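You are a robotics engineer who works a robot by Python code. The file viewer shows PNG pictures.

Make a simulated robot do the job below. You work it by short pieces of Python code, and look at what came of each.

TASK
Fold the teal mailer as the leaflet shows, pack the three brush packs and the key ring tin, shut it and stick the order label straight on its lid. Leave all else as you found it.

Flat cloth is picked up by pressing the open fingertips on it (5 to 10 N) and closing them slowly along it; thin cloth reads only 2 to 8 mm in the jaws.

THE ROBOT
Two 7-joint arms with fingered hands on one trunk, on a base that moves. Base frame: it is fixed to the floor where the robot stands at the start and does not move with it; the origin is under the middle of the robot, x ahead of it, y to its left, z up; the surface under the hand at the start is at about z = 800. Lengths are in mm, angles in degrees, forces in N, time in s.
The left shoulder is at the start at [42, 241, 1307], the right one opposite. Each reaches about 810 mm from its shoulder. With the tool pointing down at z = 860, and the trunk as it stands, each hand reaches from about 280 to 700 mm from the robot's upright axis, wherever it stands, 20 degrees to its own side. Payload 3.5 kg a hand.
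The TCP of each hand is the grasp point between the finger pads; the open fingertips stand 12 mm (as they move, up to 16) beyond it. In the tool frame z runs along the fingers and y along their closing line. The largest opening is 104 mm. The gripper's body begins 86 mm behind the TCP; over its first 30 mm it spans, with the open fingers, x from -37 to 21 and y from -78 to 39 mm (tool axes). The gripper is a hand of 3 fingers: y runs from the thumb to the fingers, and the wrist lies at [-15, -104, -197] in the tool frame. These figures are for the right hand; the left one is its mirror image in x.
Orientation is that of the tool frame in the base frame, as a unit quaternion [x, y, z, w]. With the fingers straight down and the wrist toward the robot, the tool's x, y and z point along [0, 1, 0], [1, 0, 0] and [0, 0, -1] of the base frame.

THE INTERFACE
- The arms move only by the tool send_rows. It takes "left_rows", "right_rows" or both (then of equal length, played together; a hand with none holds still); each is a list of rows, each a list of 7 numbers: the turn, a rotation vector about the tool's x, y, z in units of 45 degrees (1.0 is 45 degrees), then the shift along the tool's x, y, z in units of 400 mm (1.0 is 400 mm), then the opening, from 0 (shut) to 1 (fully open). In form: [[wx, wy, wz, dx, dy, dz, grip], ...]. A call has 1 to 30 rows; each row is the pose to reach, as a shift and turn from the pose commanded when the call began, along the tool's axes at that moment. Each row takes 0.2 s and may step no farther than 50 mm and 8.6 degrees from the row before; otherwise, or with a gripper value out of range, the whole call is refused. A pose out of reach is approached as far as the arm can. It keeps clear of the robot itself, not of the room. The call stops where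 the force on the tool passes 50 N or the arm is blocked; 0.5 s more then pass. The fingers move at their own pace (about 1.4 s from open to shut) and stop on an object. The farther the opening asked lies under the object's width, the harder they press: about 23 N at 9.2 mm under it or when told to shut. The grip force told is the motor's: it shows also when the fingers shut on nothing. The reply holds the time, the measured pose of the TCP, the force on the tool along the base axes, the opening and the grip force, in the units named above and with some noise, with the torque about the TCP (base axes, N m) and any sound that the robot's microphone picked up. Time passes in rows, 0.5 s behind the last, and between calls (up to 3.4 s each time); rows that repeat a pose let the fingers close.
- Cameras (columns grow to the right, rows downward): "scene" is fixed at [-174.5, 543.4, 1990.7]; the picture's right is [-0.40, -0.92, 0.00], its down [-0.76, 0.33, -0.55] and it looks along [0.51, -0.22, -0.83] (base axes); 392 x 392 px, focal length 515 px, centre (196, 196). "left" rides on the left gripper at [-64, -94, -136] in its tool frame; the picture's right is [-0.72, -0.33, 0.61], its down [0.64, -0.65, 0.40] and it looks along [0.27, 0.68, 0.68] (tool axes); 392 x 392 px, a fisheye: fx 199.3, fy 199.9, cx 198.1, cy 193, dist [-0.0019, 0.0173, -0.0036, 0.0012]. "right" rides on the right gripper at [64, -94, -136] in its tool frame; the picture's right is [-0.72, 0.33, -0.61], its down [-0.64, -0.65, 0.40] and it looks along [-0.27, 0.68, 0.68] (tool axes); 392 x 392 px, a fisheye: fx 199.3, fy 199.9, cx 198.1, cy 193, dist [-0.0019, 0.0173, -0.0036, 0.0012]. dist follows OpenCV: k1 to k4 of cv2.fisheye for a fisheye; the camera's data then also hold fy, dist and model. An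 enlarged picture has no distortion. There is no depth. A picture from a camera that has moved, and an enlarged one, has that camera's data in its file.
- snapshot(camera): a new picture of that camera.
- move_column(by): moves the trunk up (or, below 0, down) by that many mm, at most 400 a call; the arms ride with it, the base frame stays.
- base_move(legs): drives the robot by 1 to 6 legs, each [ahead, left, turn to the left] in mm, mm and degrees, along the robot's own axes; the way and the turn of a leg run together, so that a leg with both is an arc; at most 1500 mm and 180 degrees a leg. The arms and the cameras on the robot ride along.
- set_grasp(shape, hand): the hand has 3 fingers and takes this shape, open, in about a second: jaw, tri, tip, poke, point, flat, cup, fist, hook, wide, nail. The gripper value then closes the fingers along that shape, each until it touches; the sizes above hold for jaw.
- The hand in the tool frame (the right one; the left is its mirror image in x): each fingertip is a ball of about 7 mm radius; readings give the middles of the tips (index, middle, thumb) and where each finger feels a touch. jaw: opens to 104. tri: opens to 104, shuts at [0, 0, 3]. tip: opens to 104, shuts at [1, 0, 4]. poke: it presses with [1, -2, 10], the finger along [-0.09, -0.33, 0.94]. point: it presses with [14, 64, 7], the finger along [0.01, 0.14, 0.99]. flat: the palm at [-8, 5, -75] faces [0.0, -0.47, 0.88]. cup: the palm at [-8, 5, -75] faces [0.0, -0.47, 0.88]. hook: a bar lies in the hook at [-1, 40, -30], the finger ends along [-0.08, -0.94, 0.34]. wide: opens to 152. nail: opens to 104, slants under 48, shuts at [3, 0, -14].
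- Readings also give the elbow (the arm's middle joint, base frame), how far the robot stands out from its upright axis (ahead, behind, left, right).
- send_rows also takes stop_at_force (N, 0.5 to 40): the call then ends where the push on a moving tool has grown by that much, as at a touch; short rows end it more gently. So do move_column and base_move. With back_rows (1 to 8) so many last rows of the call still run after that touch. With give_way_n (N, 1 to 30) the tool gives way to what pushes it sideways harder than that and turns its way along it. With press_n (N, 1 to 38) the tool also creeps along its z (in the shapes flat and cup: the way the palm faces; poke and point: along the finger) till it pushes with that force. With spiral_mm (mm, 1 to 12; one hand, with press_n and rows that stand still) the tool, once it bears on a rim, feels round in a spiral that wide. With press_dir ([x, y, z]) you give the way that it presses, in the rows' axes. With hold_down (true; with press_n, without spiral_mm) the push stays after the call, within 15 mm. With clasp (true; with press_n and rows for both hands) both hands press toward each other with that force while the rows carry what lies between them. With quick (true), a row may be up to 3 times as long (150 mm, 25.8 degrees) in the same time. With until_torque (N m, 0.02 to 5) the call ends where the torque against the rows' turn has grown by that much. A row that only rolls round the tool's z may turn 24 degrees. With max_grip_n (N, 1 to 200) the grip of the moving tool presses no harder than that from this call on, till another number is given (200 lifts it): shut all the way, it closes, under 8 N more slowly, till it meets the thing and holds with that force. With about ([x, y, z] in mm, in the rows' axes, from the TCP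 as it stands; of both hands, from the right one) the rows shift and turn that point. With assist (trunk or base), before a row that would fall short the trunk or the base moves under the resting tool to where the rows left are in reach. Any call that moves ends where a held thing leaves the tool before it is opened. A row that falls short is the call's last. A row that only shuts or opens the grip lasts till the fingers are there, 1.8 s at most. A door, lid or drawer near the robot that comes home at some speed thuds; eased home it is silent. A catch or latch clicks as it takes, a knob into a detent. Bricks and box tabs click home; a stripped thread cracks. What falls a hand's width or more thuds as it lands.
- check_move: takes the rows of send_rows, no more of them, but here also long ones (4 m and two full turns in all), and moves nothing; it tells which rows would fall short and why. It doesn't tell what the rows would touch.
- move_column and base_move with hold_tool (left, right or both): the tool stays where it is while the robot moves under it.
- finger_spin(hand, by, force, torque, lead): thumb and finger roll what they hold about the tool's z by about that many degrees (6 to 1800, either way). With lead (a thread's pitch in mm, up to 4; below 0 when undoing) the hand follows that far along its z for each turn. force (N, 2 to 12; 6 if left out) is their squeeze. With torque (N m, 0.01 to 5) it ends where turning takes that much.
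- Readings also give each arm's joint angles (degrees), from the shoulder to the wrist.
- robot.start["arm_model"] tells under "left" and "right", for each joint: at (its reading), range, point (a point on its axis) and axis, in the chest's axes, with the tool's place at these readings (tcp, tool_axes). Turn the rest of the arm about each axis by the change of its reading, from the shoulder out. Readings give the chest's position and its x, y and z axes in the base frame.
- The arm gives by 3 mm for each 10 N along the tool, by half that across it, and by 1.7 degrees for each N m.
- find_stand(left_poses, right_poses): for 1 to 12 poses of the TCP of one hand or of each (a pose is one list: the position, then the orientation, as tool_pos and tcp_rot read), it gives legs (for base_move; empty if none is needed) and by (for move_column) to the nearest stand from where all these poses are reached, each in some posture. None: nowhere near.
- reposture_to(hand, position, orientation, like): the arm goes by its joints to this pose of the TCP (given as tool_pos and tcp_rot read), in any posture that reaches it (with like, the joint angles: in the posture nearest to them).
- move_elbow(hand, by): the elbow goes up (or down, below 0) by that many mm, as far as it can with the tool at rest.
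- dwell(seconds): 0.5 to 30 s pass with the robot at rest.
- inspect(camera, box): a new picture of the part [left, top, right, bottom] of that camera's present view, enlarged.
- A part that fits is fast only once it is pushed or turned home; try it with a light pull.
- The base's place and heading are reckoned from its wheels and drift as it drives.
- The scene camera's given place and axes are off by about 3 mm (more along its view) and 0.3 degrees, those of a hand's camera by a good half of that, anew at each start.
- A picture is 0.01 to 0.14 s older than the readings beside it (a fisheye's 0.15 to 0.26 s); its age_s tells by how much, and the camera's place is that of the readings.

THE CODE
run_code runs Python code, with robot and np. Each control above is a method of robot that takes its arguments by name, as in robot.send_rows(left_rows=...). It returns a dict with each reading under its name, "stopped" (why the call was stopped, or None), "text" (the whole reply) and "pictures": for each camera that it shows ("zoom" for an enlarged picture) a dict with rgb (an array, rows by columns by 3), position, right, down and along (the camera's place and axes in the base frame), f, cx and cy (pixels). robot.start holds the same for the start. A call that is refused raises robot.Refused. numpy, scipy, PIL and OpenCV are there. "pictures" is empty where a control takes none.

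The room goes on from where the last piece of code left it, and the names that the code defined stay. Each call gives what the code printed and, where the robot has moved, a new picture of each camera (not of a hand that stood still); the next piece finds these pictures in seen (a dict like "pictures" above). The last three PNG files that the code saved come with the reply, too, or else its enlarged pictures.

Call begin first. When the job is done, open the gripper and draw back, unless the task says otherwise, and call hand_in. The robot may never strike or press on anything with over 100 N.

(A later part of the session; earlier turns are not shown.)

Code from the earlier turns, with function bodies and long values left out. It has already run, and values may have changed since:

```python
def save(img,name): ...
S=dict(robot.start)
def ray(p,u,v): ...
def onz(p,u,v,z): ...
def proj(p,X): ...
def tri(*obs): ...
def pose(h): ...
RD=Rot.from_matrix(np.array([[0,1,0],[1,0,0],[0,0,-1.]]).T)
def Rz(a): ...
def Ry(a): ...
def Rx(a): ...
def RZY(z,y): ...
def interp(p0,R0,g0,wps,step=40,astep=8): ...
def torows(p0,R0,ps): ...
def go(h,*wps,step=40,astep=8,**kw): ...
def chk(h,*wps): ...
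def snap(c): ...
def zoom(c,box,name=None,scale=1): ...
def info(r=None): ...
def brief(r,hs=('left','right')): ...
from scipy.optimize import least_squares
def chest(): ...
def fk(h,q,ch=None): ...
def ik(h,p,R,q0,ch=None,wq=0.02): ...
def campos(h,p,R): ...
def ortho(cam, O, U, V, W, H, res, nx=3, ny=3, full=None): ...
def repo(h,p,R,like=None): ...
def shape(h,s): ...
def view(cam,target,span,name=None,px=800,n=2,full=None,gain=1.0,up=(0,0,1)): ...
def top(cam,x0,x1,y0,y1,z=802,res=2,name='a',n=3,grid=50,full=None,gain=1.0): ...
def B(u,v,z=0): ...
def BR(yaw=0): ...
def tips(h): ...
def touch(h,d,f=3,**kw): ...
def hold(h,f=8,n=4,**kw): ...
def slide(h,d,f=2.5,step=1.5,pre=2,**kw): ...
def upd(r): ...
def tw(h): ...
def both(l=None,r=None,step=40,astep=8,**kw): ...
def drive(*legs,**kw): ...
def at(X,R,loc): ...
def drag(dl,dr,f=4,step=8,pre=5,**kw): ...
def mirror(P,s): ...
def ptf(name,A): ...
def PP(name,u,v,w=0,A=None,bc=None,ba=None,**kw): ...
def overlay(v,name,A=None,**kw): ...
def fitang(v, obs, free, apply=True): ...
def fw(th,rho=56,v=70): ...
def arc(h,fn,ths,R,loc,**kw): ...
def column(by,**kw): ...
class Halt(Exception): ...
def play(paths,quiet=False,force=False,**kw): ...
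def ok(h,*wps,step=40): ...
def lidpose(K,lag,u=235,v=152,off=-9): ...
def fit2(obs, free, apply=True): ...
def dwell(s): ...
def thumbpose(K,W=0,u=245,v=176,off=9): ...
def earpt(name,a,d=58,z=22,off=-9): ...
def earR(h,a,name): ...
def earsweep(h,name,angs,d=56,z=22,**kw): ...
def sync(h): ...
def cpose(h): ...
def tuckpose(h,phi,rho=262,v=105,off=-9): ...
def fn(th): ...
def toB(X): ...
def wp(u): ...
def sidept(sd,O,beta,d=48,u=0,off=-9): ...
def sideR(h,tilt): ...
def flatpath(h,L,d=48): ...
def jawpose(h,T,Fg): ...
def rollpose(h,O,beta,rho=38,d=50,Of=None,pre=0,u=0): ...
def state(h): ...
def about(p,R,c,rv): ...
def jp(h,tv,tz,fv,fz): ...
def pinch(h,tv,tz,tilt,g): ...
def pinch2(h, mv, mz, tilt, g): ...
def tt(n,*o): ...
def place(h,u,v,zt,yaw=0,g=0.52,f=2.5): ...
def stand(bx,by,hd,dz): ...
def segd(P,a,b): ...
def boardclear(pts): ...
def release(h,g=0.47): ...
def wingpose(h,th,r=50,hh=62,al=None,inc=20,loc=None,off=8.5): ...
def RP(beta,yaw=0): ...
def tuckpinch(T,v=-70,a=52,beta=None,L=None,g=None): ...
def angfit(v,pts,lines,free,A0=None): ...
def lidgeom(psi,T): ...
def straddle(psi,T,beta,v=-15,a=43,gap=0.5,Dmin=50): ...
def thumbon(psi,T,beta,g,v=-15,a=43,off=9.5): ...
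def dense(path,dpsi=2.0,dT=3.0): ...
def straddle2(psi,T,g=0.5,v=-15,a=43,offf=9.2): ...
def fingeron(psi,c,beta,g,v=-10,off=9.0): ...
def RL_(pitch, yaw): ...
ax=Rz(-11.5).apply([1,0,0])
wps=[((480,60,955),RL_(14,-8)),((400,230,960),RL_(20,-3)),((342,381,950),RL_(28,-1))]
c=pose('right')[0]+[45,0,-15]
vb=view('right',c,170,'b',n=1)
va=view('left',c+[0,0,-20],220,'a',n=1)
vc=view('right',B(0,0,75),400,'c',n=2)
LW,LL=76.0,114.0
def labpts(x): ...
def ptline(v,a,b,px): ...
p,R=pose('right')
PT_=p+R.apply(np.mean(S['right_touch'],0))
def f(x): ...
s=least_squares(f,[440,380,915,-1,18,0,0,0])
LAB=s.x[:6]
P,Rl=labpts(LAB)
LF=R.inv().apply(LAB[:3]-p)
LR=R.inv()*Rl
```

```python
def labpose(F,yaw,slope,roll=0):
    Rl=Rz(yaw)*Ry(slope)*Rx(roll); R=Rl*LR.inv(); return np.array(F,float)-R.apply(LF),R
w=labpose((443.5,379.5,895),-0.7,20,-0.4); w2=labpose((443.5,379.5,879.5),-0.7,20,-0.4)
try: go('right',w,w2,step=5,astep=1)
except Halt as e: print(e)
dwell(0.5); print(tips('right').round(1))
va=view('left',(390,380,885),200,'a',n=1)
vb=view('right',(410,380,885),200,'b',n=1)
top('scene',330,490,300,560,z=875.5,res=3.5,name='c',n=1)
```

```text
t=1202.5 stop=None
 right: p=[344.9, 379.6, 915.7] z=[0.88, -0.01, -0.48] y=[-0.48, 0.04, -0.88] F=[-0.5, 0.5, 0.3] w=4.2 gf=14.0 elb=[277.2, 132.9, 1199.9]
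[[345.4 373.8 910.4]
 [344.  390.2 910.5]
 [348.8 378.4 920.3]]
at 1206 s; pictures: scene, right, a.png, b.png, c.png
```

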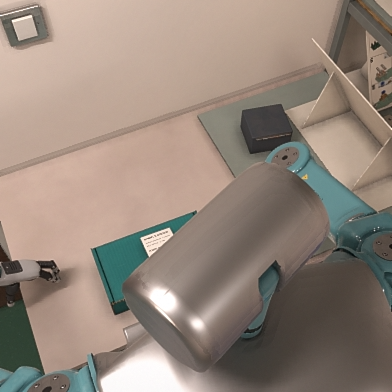

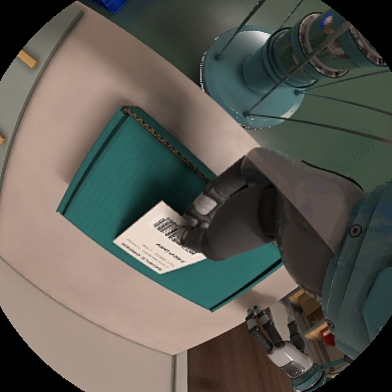

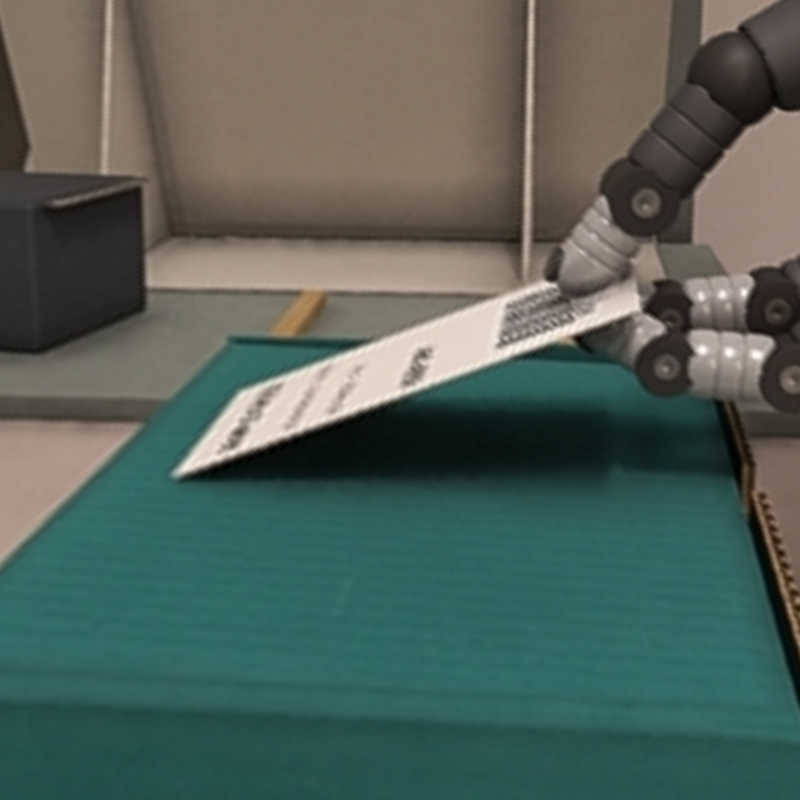

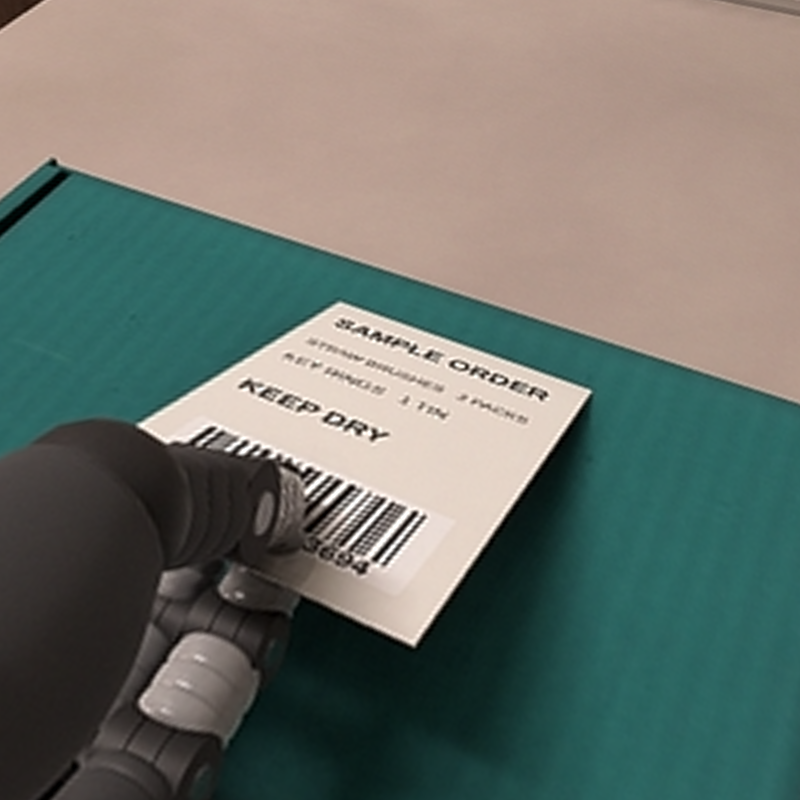

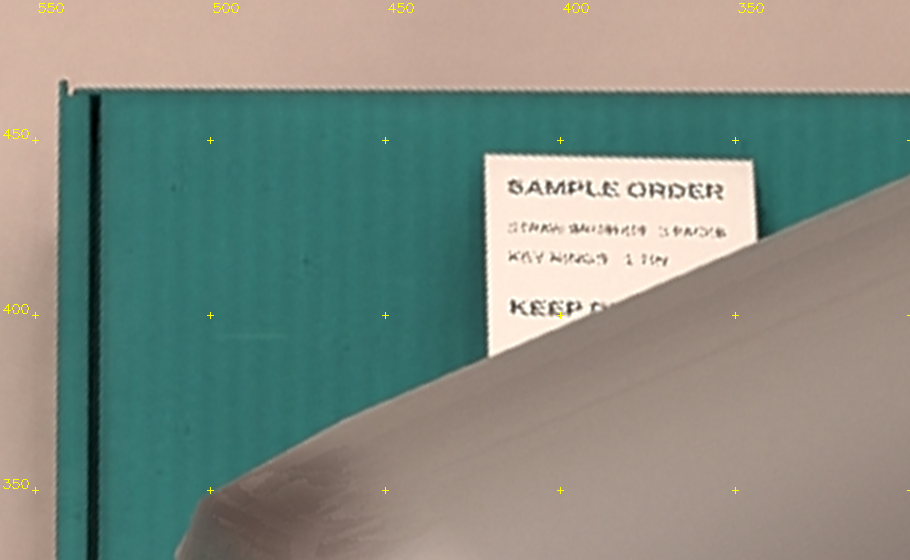

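```python
def edges(cam):
    res=6; x0,x1,y0,y1=425,480,300,470
    im=top(cam,x0,x1,y0,y1,z=876,res=res,name=None,n=1,grid=0).astype(float)
    r=im[:,:,0]; out=[]
    for u in range(4,r.shape[1]-4,6):
        col=r[:,u-3:u+4].mean(1); top_=col[:20].mean(); teal=np.percentile(col,8)
        th=(top_+teal)/2; i=np.argmax(col<th); a=i-1+(col[i-1]-th)/(col[i-1]-col[i])
        rest=col[i+25:]; hi=np.percentile(rest,90); b=np.nan
        if hi>teal+80:
            th=(hi+teal)/2; j=np.argmax(rest>th)+i+25; b=j-1+(th-col[j-1])/(col[j]-col[j-1])
        out.append((y1-u/res,x1-a/res,x1-b/res))
    out=np.array(out); h=np.polyfit(out[:,0]-380,out[:,1],1)
    m=~np.isnan(out[:,2]); ys=out[m,0]; yc=(ys.max()+ys.min())/2; m&=np.abs(out[:,0]-yc)<30
    l=np.polyfit(out[m,0]-yc,out[m,2],1)
    c=snap(cam)['position']; cot=(445-c[0])/(c[2]-876)
    print(cam,'hinge deg',round(-np.degrees(h[0]),2),'label deg',round(-np.degrees(l[0]),2),'gap',round(np.polyval(h,yc-380)-l[1],2),'yc',round(yc,1),'cot',round(cot,2))
    return im.astype(np.uint8),-np.degrees(l[0]-h[0]),np.polyval(h,yc-380)-l[1],cot
def both_edges():
    a=edges('scene'); b=edges('right'); save(np.vstack([a[0],b[0]]),'c.png')
    # apparent angle = yaw - roll*cot (roll>0: left corner higher); apparent gap = gap - h*cot
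    roll=-(b[1]-a[1])/(b[3]-a[3]); h=-(b[2]-a[2])/(b[3]-a[3])
    print('rel yaw',round(a[1]+roll*a[3],2),'roll',round(roll,2),'gap',round(a[2]+h*a[3],1),'height',round(h,1))
both_edges()
```

```text
scene hinge deg -0.33 label deg -3.0 gap 19.76 yc 361.3 cot 0.56
right hinge deg -0.78 label deg -1.75 gap 18.65 yc 379.8 cot 0.94
rel yaw -5.11 roll -4.39 gap 21.4 height 2.9
at 1209 s; pictures: c.png
```

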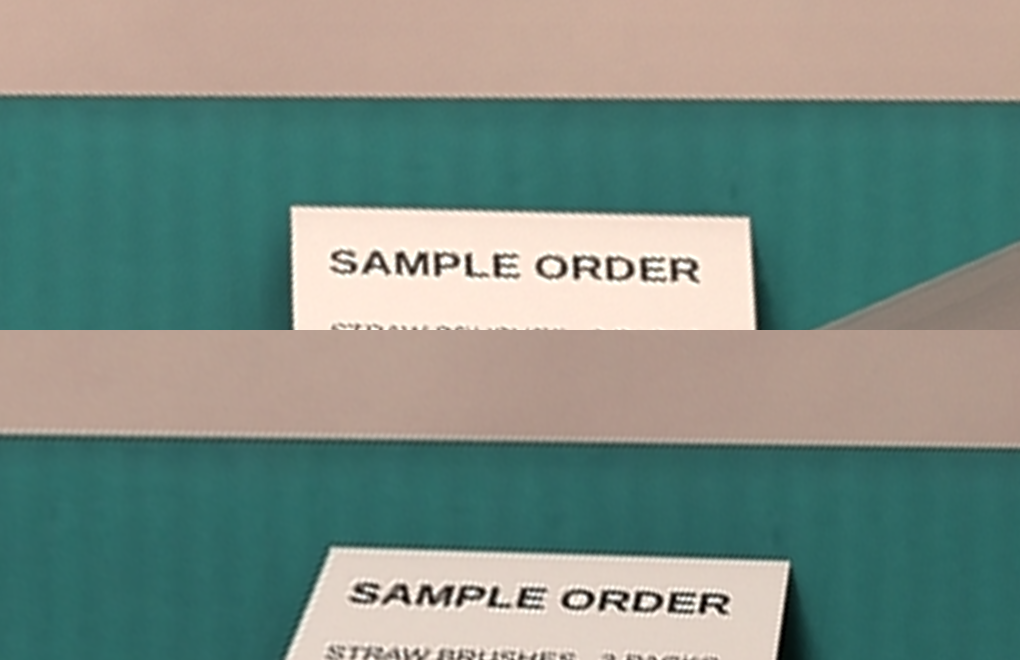

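```python
def edges(cam):
    res=6; x0,x1,y0,y1=425,480,335,470
    im=top(cam,x0,x1,y0,y1,z=876,res=res,name=None,n=1,grid=0).astype(float)
    r=im[:,:,0]; out=[]
    for u in range(4,r.shape[1]-4,6):
        col=r[:,u-3:u+4].mean(1); top_=col[:20].mean(); teal=np.percentile(col,8)
        th=(top_+teal)/2; i=np.argmax(col<th); a=i-1+(col[i-1]-th)/(col[i-1]-col[i])
        rest=col[i+25:]; hi=np.percentile(rest,90); b=np.nan
        if hi>teal+110:
            th=(hi+teal)/2; j=np.argmax(rest>th)+i+25; b=j-1+(th-col[j-1])/(col[j]-col[j-1])
        out.append((y1-u/res,x1-a/res,x1-b/res))
    out=np.array(out); h=np.polyfit(out[:,0]-380,out[:,1],1)
    m=~np.isnan(out[:,2]); yc=382; m&=np.abs(out[:,0]-yc)<28
    l=np.polyfit(out[m,0]-yc,out[m,2],1)
    c=snap(cam)['position']; cot=(445-c[0])/(c[2]-876)
    print(cam,'hinge deg',round(-np.degrees(h[0]),2),'label deg',round(-np.degrees(l[0]),2),'gap',round(np.polyval(h,yc-380)-l[1],2),'cot',round(cot,2))
    return im.astype(np.uint8),-np.degrees(l[0]-h[0]),np.polyval(h,yc-380)-l[1],cot
try: go('right',labpose((443.5,379.5,881),-0.7,20,-0.4),labpose((443.5,379.5,881),0.35,20,-0.4),labpose((443.5,379.5,880),0.35,20,-0.4),step=2,astep=0.5)
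except Halt as e: print(e)
dwell(0.5); both_edges()
va=view('left',(420,380,880),120,'a',n=1)
```

```text
t=1211.9 stop=None
 right: p=[343.8, 377.3, 916.3] z=[0.88, 0.0, -0.48] y=[-0.48, 0.03, -0.88] F=[0.5, -0.3, 0.7] w=0.4 gf=13.9 elb=[277.5, 133.2, 1197.7]
scene hinge deg -0.33 label deg -0.93 gap 17.96 cot 0.56
right hinge deg -0.84 label deg -2.23 gap 17.16 cot 0.93
rel yaw 0.56 roll 2.09 gap 19.2 height 2.1
at 1214 s; pictures: scene, c.png, a.png
```

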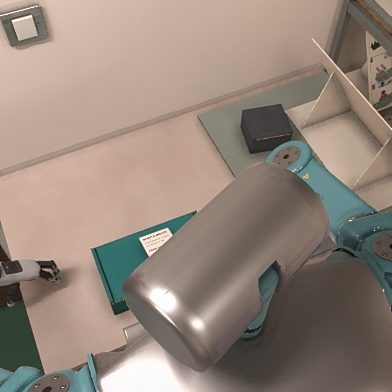

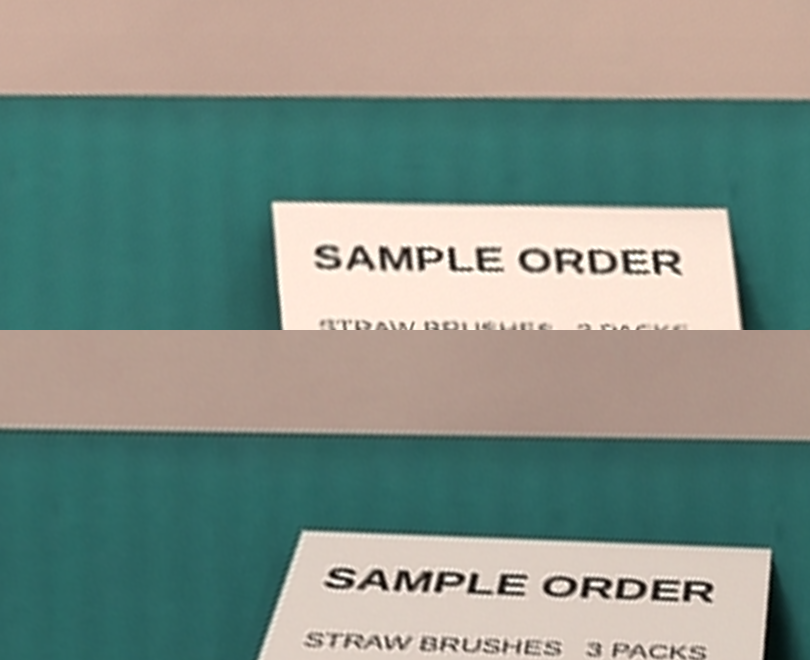

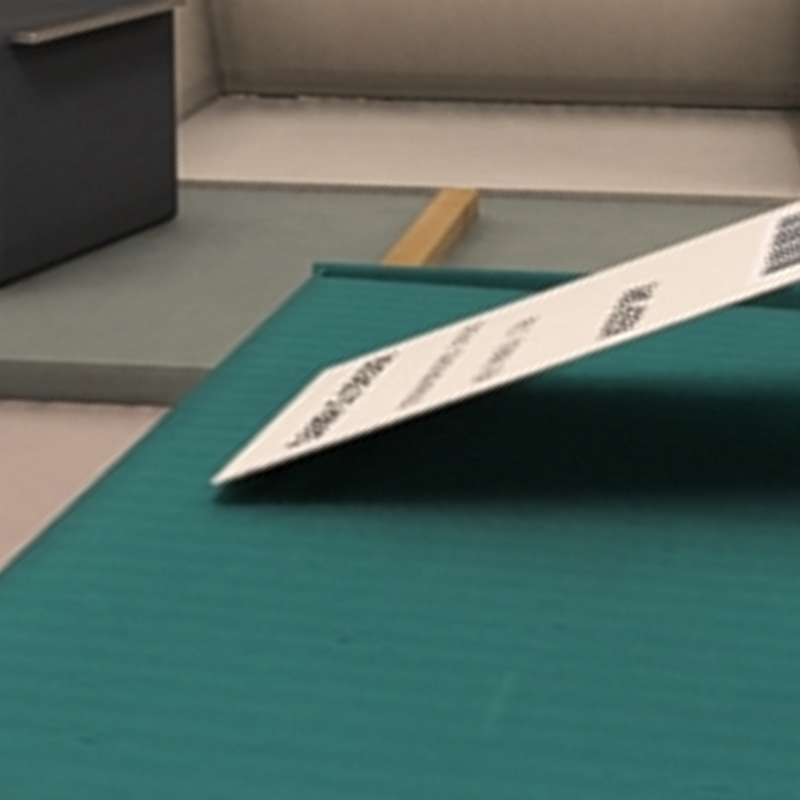

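```python
try: go('right',labpose((443.5,379.5,877.5),0.35,20,-1.4),step=1,astep=0.5)
except Halt as e: print(e)
dwell(0.5); both_edges()
va=view('left',(390,380,880),200,'a',n=1)
```

```text
t=1217.3 stop=None
 right: p=[344.0, 377.7, 912.4] z=[0.87, 0.0, -0.49] y=[-0.49, 0.02, -0.87] F=[-0.6, 1.3, -0.7] w=0.9 gf=14.3 elb=[279.9, 132.0, 1201.8]
scene hinge deg -0.33 label deg 1.83 gap 17.27 cot 0.56
right hinge deg -0.83 label deg 1.69 gap 17.1 cot 0.93
rel yaw 1.63 roll -0.96 gap 17.5 height 0.5
at 1219 s; pictures: scene, right, c.png, a.png
```

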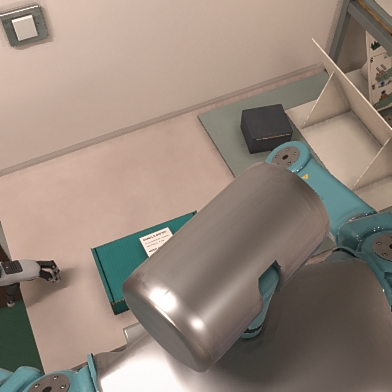

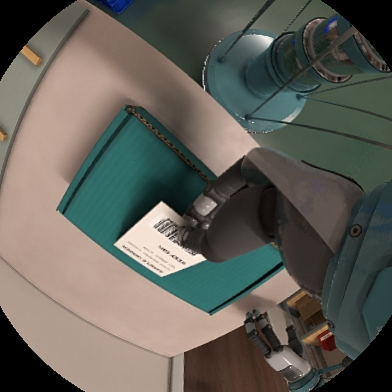

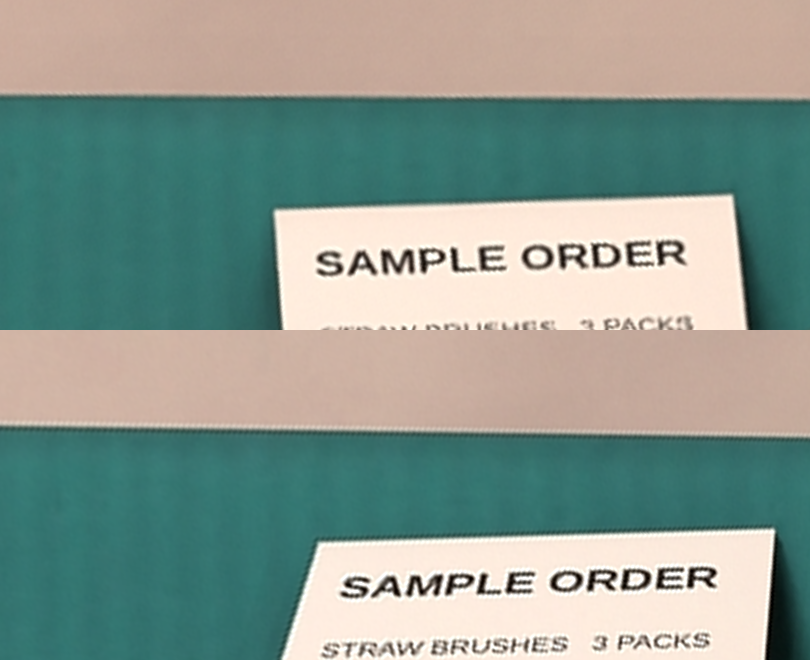

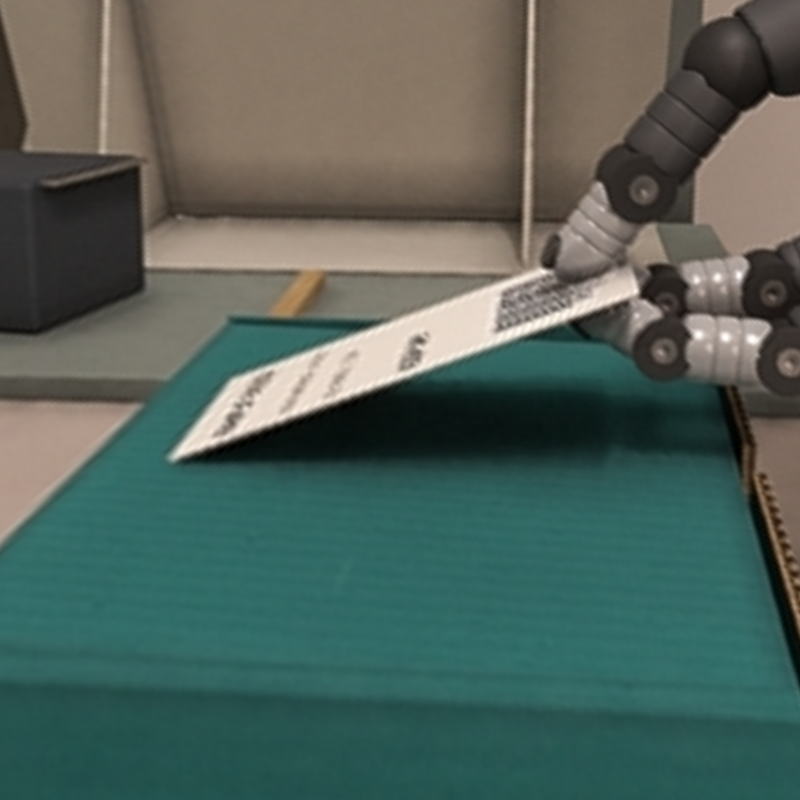

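```python
try: go('right',labpose((442.5,379.5,877.2),-0.85,20,-0.9),step=1,astep=0.4)
except Halt as e: print(e)
dwell(0.5); both_edges(); both_edges(); print(S['right_touch'])
```

```text
t=1222.1 stop=None
 right: p=[342.8, 379.0, 913.6] z=[0.87, -0.01, -0.49] y=[-0.49, 0.03, -0.87] F=[0.1, -0.4, 0.4] w=1.7 gf=14.1 elb=[273.5, 137.4, 1197.4]
scene hinge deg -0.33 label deg -0.4 gap 19.46 cot 0.56
right hinge deg -0.83 label deg -0.88 gap 19.11 cot 0.95
rel yaw -0.09 roll -0.03 gap 20.0 height 0.9
scene hinge deg -0.33 label deg -0.4 gap 19.45 cot 0.56
right hinge deg -0.82 label deg -0.87 gap 19.11 cot 0.95
rel yaw -0.09 roll -0.04 gap 19.9 height 0.9
[[4.8, -1.0, 1.7], [-10.7, 0.0, 1.5], [-0.3, -1.5, 1.5]]
at 1224 s; pictures: scene, c.png
```

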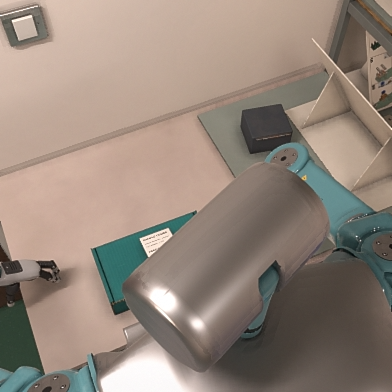

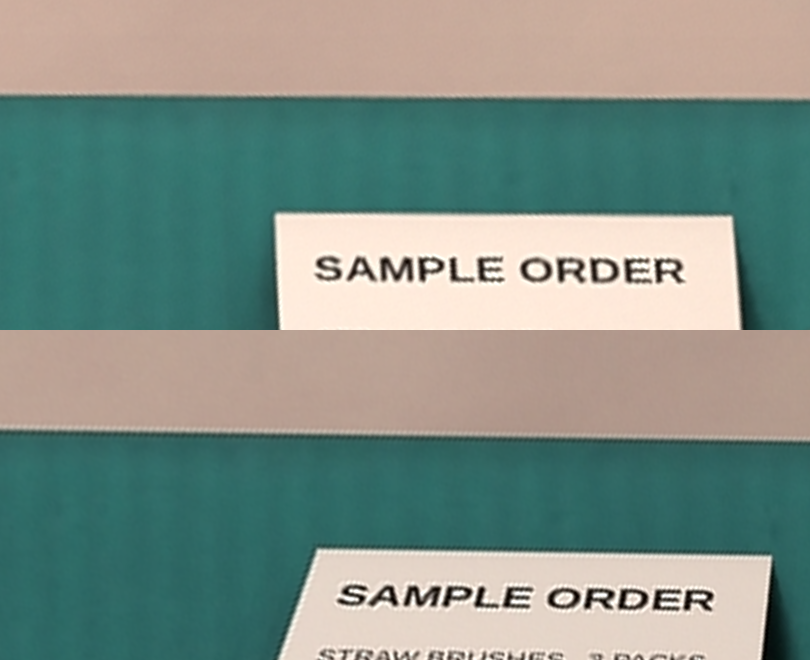

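```python
go('left',((440,680,910),Rz(-85)*RD),step=30,quiet=True)
shape('left','point'); dwell(0.5); PL=np.array(S['left_fingertips'][0]); print(PL)
PL=np.array([-13.5,61,1.5])
Rl=Rz(-90)*RD
wps=[(at((440,560,925),Rl,PL),Rl),(at((437,380,915),Rl,PL),),(at((436,380,886),Rl,PL),)]
print(ok('left',*wps))
go('left',*wps[:2],step=25); print(tips('left').round(1),S['left_fingertips'])
vb=view('right',(420,380,890),160,'b',n=1)
va=view('left',(420,380,890),160,'a',n=1)
```

```text
left point [[-13.9, 64.8, -1.7], [10.4, -7.0, -54.1], [-18.7, 34.2, -27.8]] 0.0
[-14.2  62.3   0. ]
ok
t=1231.8 stop=None
 left: p=[451.2, 441.0, 915.1] z=[0.0, 0.0, -1.0] y=[-0.0, -1.0, -0.0] F=[0.0, 0.6, -1.5] w=96.2 gf=0.1 elb=[270.9, 721.9, 1202.8]
[[436.9 378.7 914.9]
 [460.5 447.9 972.4]
 [434.4 409.7 942. ]] [[-14.2, 62.3, 0.0], [9.4, -7.0, -57.3], [-16.7, 31.3, -27.0]]
at 1232 s; pictures: scene, left, b.png, a.png
```

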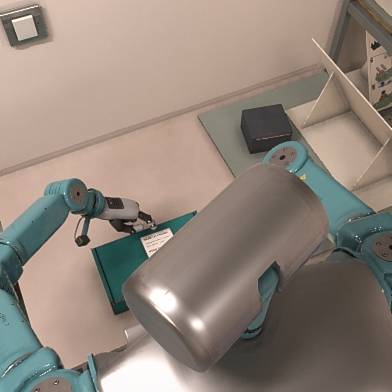

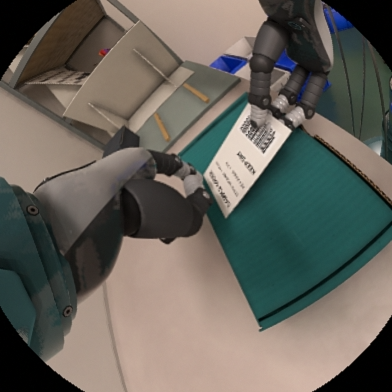

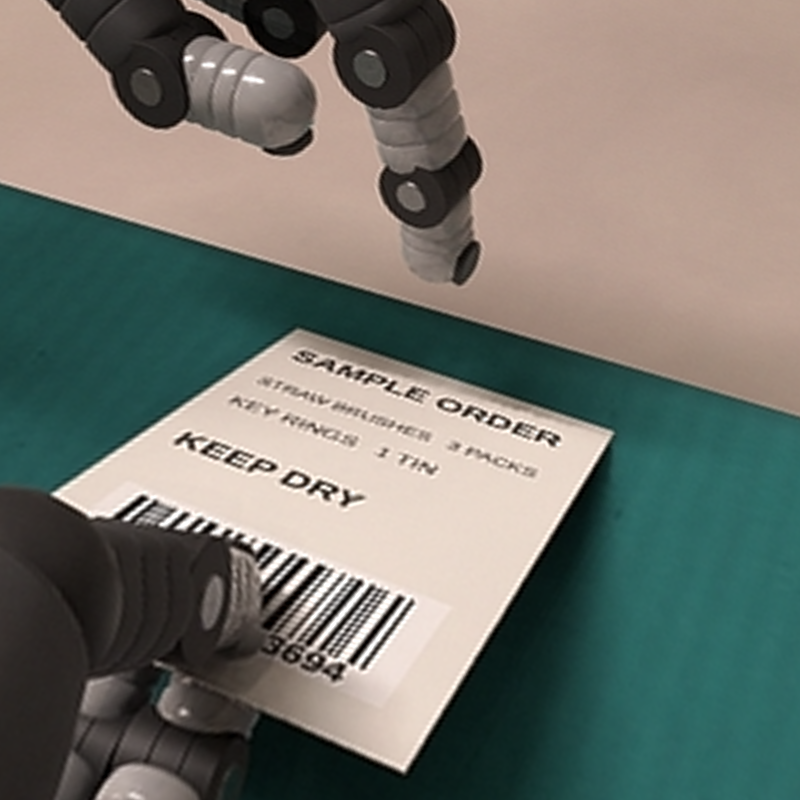

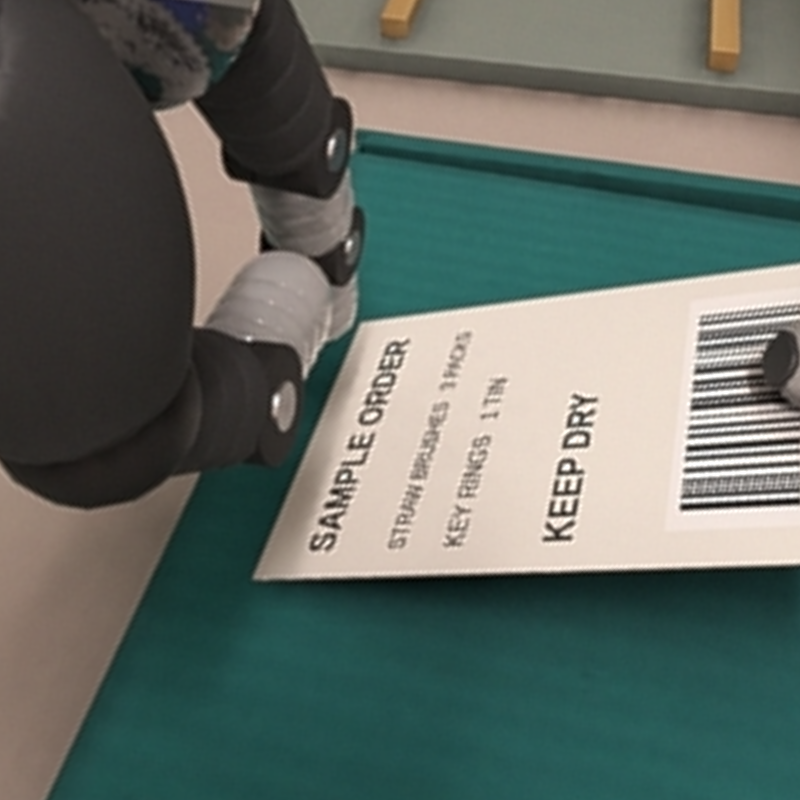

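```python
print(proj(vb,tips('left')[:1]), onz(vb,440,252,914.9))
PL=np.array([-14.2,62.3,0])
go('left',(at((434.5,380,896),Rl,PL),Rl),step=8,quiet=True)
touch('left',(0,0,-14),1.8); print(tips('left')[0].round(1),S['left_touch'])
hold('left',4); print(tips('left')[0].round(1),S['left_touch'],S['right_wrist_force'])
vb=view('right',(420,380,885),160,'b',n=1)
va=view('left',(400,380,885),180,'a',n=1)
top('right',400,480,300,470,z=876,res=5,name='c',n=1)
```

```text
[[440.  254.8]] [437.7 379.1 914.9]
t=1234.0 stop=stopped in row 3 (left hand): the force on the tool changed by as much as was asked; the commanded pose now lies on the row's line, as far along as the tool got
 left: p=[449.2, 442.2, 884.8] z=[0.0, -0.0, -1.0] y=[-0.0, -1.0, -0.0] F=[-0.5, -0.5, -0.8] w=96.2 gf=0.1 elb=[265.0, 714.0, 1184.7]
[436.7 379.3 885.5] [[-18.6, 66.8, 4.3], None, None]
t=1235.3 stop=None
 left: p=[449.2, 442.0, 884.2] z=[0.0, -0.01, -1.0] y=[-0.0, -1.0, 0.01] F=[1.3, -0.2, 3.4] w=0.0 gf=0.0 elb=[263.8, 714.0, 1184.1]
[435.1 379.3 882.9] [[-18.4, 66.7, 5.6], None, None] [-1.0, -0.1, -0.2]
at 1235 s; pictures: scene, left, b.png, a.png, c.png
```

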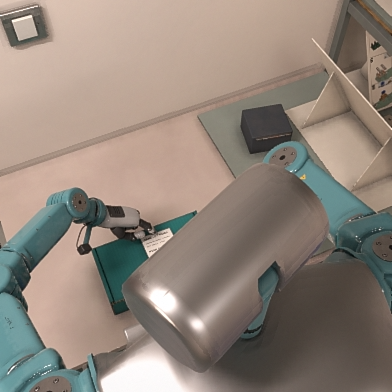

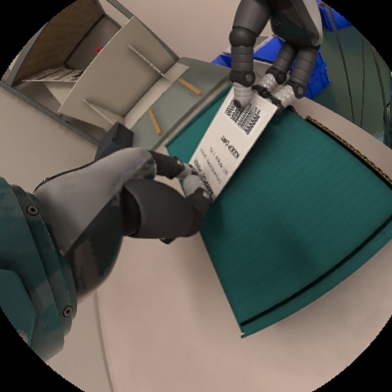

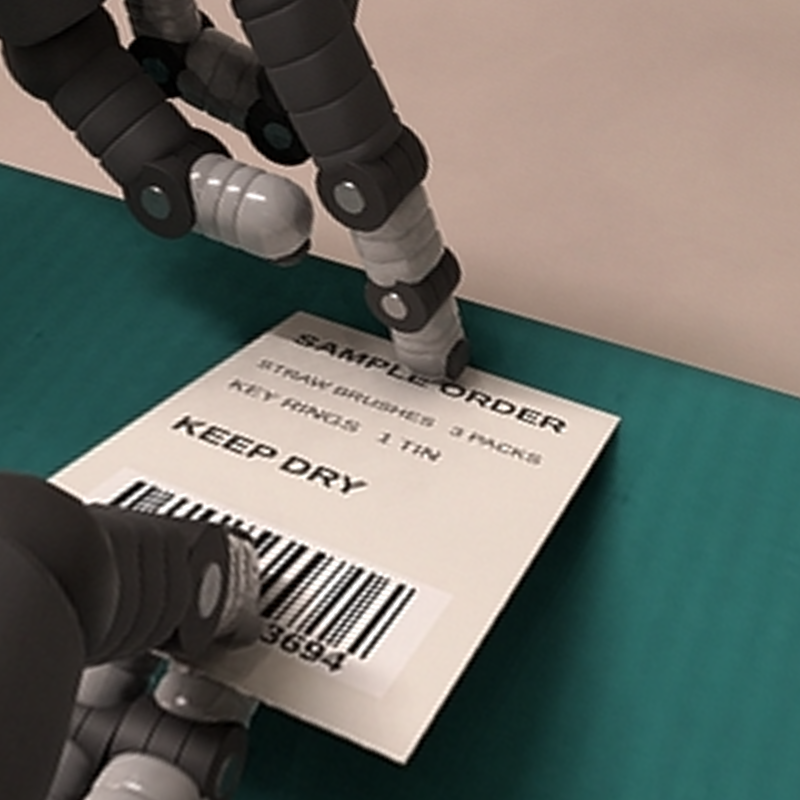

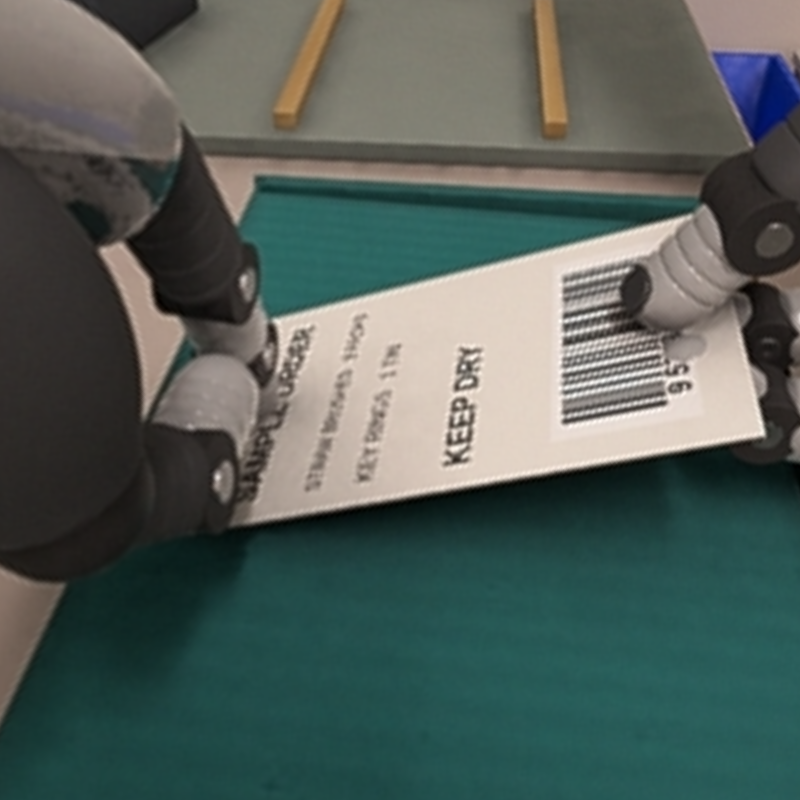

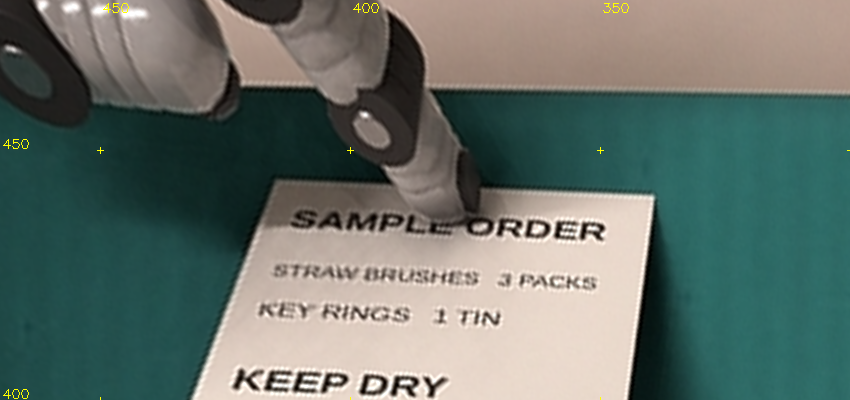

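```python
a=top('scene',385,480,320,470,z=876,res=6,name='a',n=1,grid=0)
b=top('right',385,480,320,470,z=876,res=6,name='b',n=1,grid=0)
c=top('left',330,480,320,470,z=876,res=6,name='c',n=1,grid=0)
print(pose('right')[0],pose('right')[1].as_matrix().round(3))
```

```text
[342.7 379.  913.6] [[-0.  -0.5  0.9]
 [-1.   0.  -0. ]
 [-0.  -0.9 -0.5]]
at 1235 s; pictures: a.png, b.png, c.png
```

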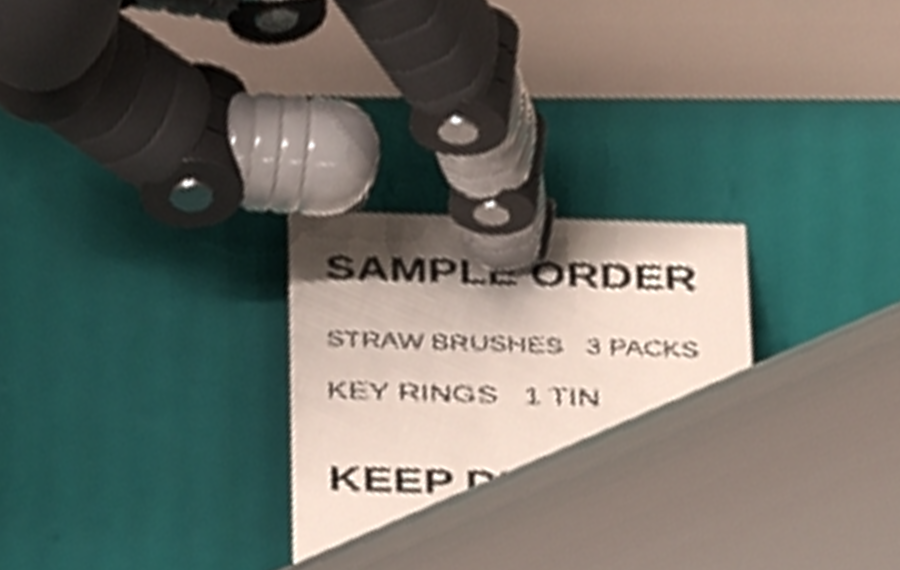

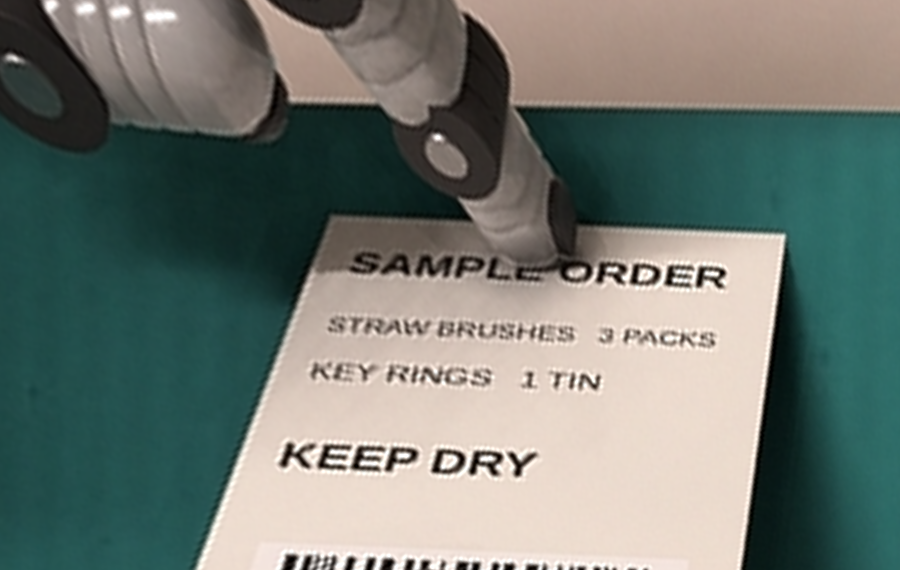

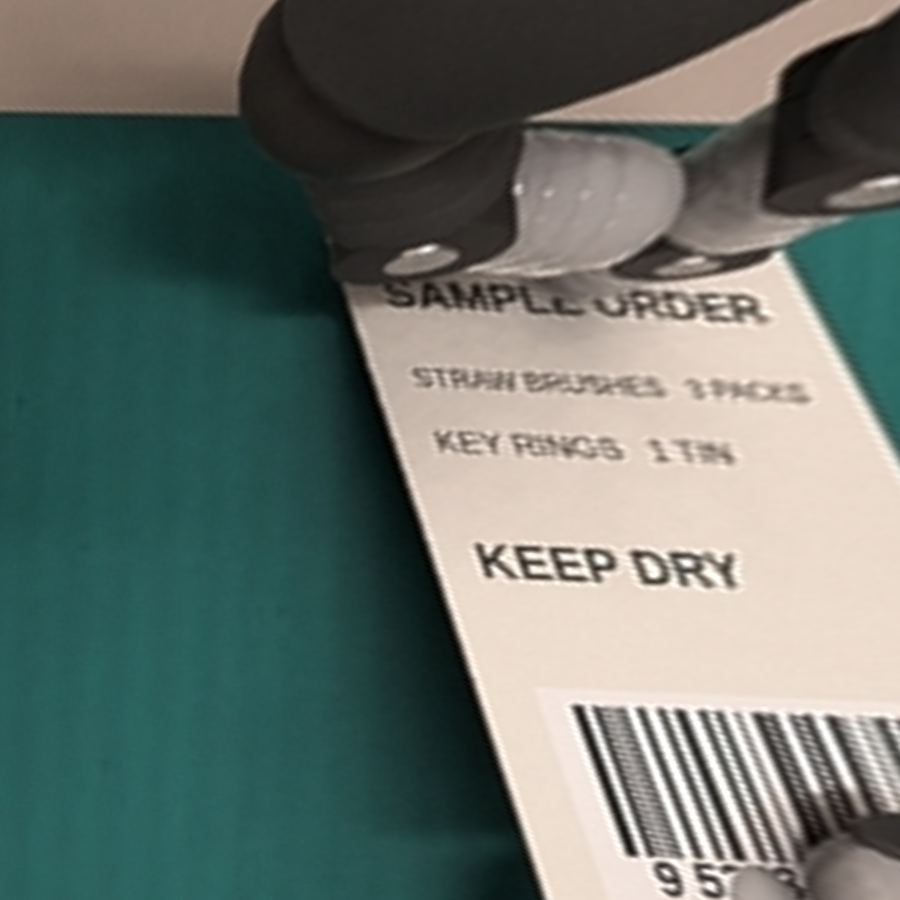

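```python
def swing(a):
    p,R=cpose('right'); C=np.array([433,377,0.]); 
    W=[]
    for s in(0.33,0.66,1,1):
        Q=Rz(a*s); W.append((C+Q.apply(p-C),Q*R))
    try: go('right',*W)
    except Halt as e: print(e)
def edges2(cam):
    res=6; x0,x1,y0,y1=425,480,325,470
    im=top(cam,x0,x1,y0,y1,z=876,res=res,name=None,n=1,grid=0); r=im[:,:,0].astype(float)
    def edge(y,xa,xb):
        u=int((y1-y)*res); va_,vb_=int((x1-xa)*res),int((x1-xb)*res); col=r[va_:vb_,u-4:u+5].mean(1)
        th=(col[:6].mean()+col[-6:].mean())/2; sg=np.sign(col[-1]-col[0]); j=np.argmax(sg*(col-th)>0)
        return x1-(va_+j-1+(th-col[j-1])/(col[j]-col[j-1]))/res
    ys=np.r_[np.arange(346,368,2.),np.arange(400,407,1.5)] if cam=='scene' else np.r_[np.arange(344,368,2.),np.arange(398,411,2.)]
    e=np.array([edge(y,448,439.5) for y in ys]); l=np.polyfit(ys-380,e,1)
    print(cam,'label deg',round(-np.degrees(l[0]),2),'x',round(l[1],1),'res',np.abs(e-np.polyval(l,ys-380)).max().round(2))
    return im
swing(1.45); dwell(0.5); print(S['left_wrist_force'],tips('left')[0].round(1))
save(np.vstack([edges2('scene'),edges2('right')]),'c.png')
```

```text
t=1236.5 stop=None
 right: p=[343.2, 377.9, 912.5] z=[0.87, 0.01, -0.49] y=[-0.49, 0.01, -0.87] F=[-1.2, 0.3, -0.2] w=2.7 gf=14.0 elb=[278.5, 130.8, 1202.8]
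[1.3, -1.1, 3.8] [435.6 379.3 885.3]
scene label deg -0.84 x 443.3 res 0.03
right label deg -1.34 x 442.0 res 0.03
at 1237 s; pictures: scene, c.png
```

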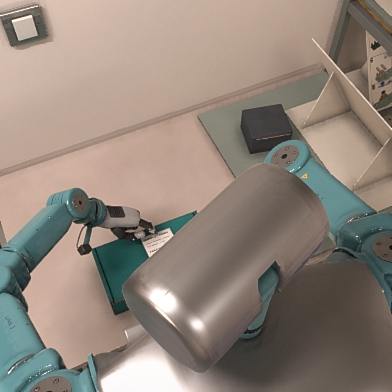

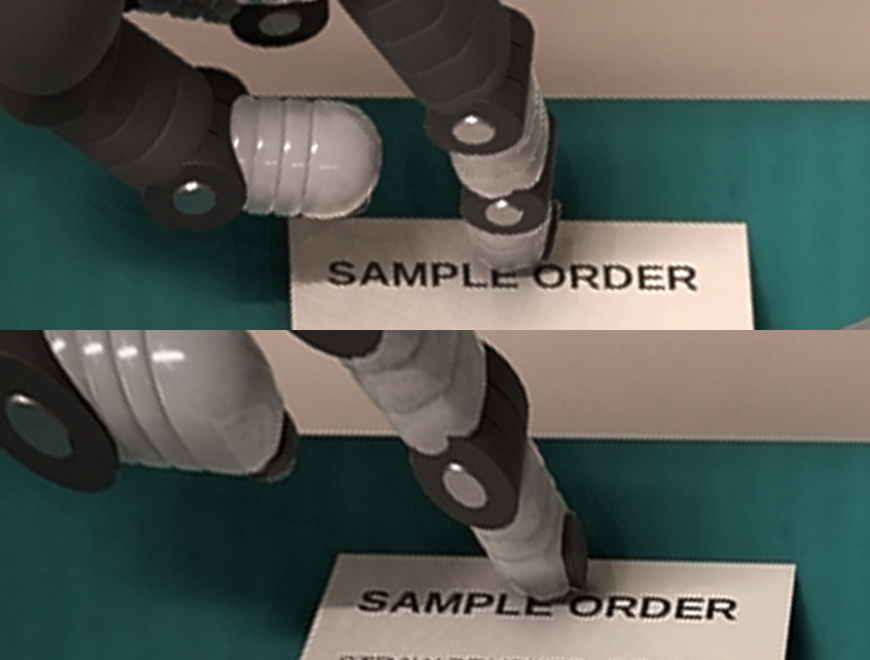

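```python
swing(0.55); dwell(0.5); print(S['left_wrist_force'],tips('left')[0].round(1))
save(np.vstack([edges2('scene'),edges2('right')]),'c.png')
```

```text
t=1237.9 stop=None
 right: p=[342.9, 375.5, 914.5] z=[0.87, 0.01, -0.49] y=[-0.49, 0.01, -0.87] F=[-1.0, -0.2, 0.2] w=3.2 gf=14.1 elb=[278.3, 130.8, 1200.6]
[0.9, -0.3, 3.6] [435.3 379.1 885.7]
scene label deg -0.25 x 443.1 res 0.05
right label deg -0.44 x 447.4 res 3.53
at 1238 s; pictures: scene, c.png
```

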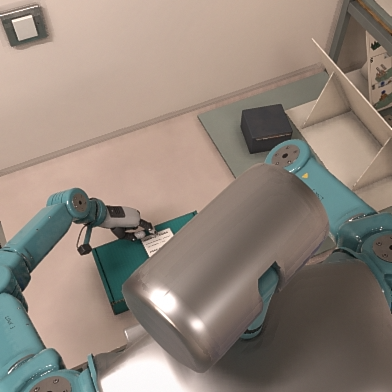

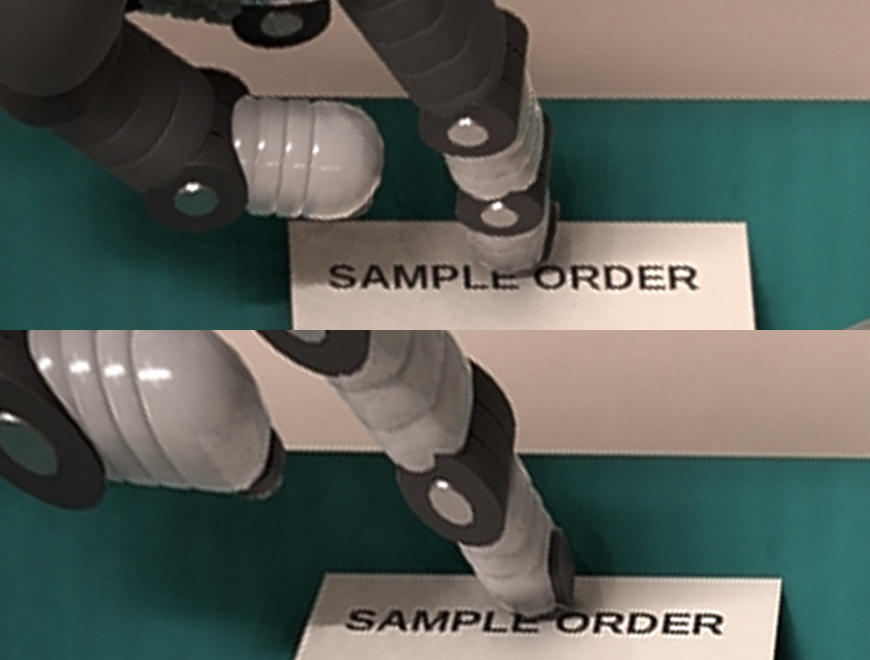

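```python
p,R=cpose('right')
def safe(*a,**k):
    try: return go(*a,**k)
    except Halt as e: print('halt',e)
safe('right',(p+[0,0,1.5],R,0.13),(p+[0,0,2],R,0.13),(p+[0,0,2],R,0.13),(p+[0,0,2],R,0.13)); print(S['right_touch'],tips('right').round(1))
va=view('left',(380,380,890),180,'a',n=1)
safe('right',(p+[-9,0,2],R,0.13),step=1.5); print(S['right_touch'],S['left_wrist_force'])
vb=view('left',(380,380,890),180,'b',n=1)
save(edges2('scene'),'c.png')
```

```text
t=1239.6 stop=None
 right: p=[342.9, 376.5, 914.7] z=[0.87, 0.01, -0.49] y=[-0.49, 0.01, -0.87] F=[-1.0, 0.3, -0.5] w=11.3 gf=0.0 elb=[278.3, 130.8, 1200.6]
None [[340.6 372.5 904.3]
 [340.4 386.6 904.6]
 [349.6 378.  923.7]]
t=1241.3 stop=None
 right: p=[334.9, 376.8, 915.8] z=[0.87, 0.01, -0.49] y=[-0.49, 0.01, -0.87] F=[-0.7, 0.2, 0.2] w=11.3 gf=0.1 elb=[278.2, 133.2, 1201.1]
None [-0.7, 0.6, 2.4]
scene label deg -0.51 x 442.9 res 0.05
at 1241 s; pictures: scene, right, left, a.png, b.png, c.png
```

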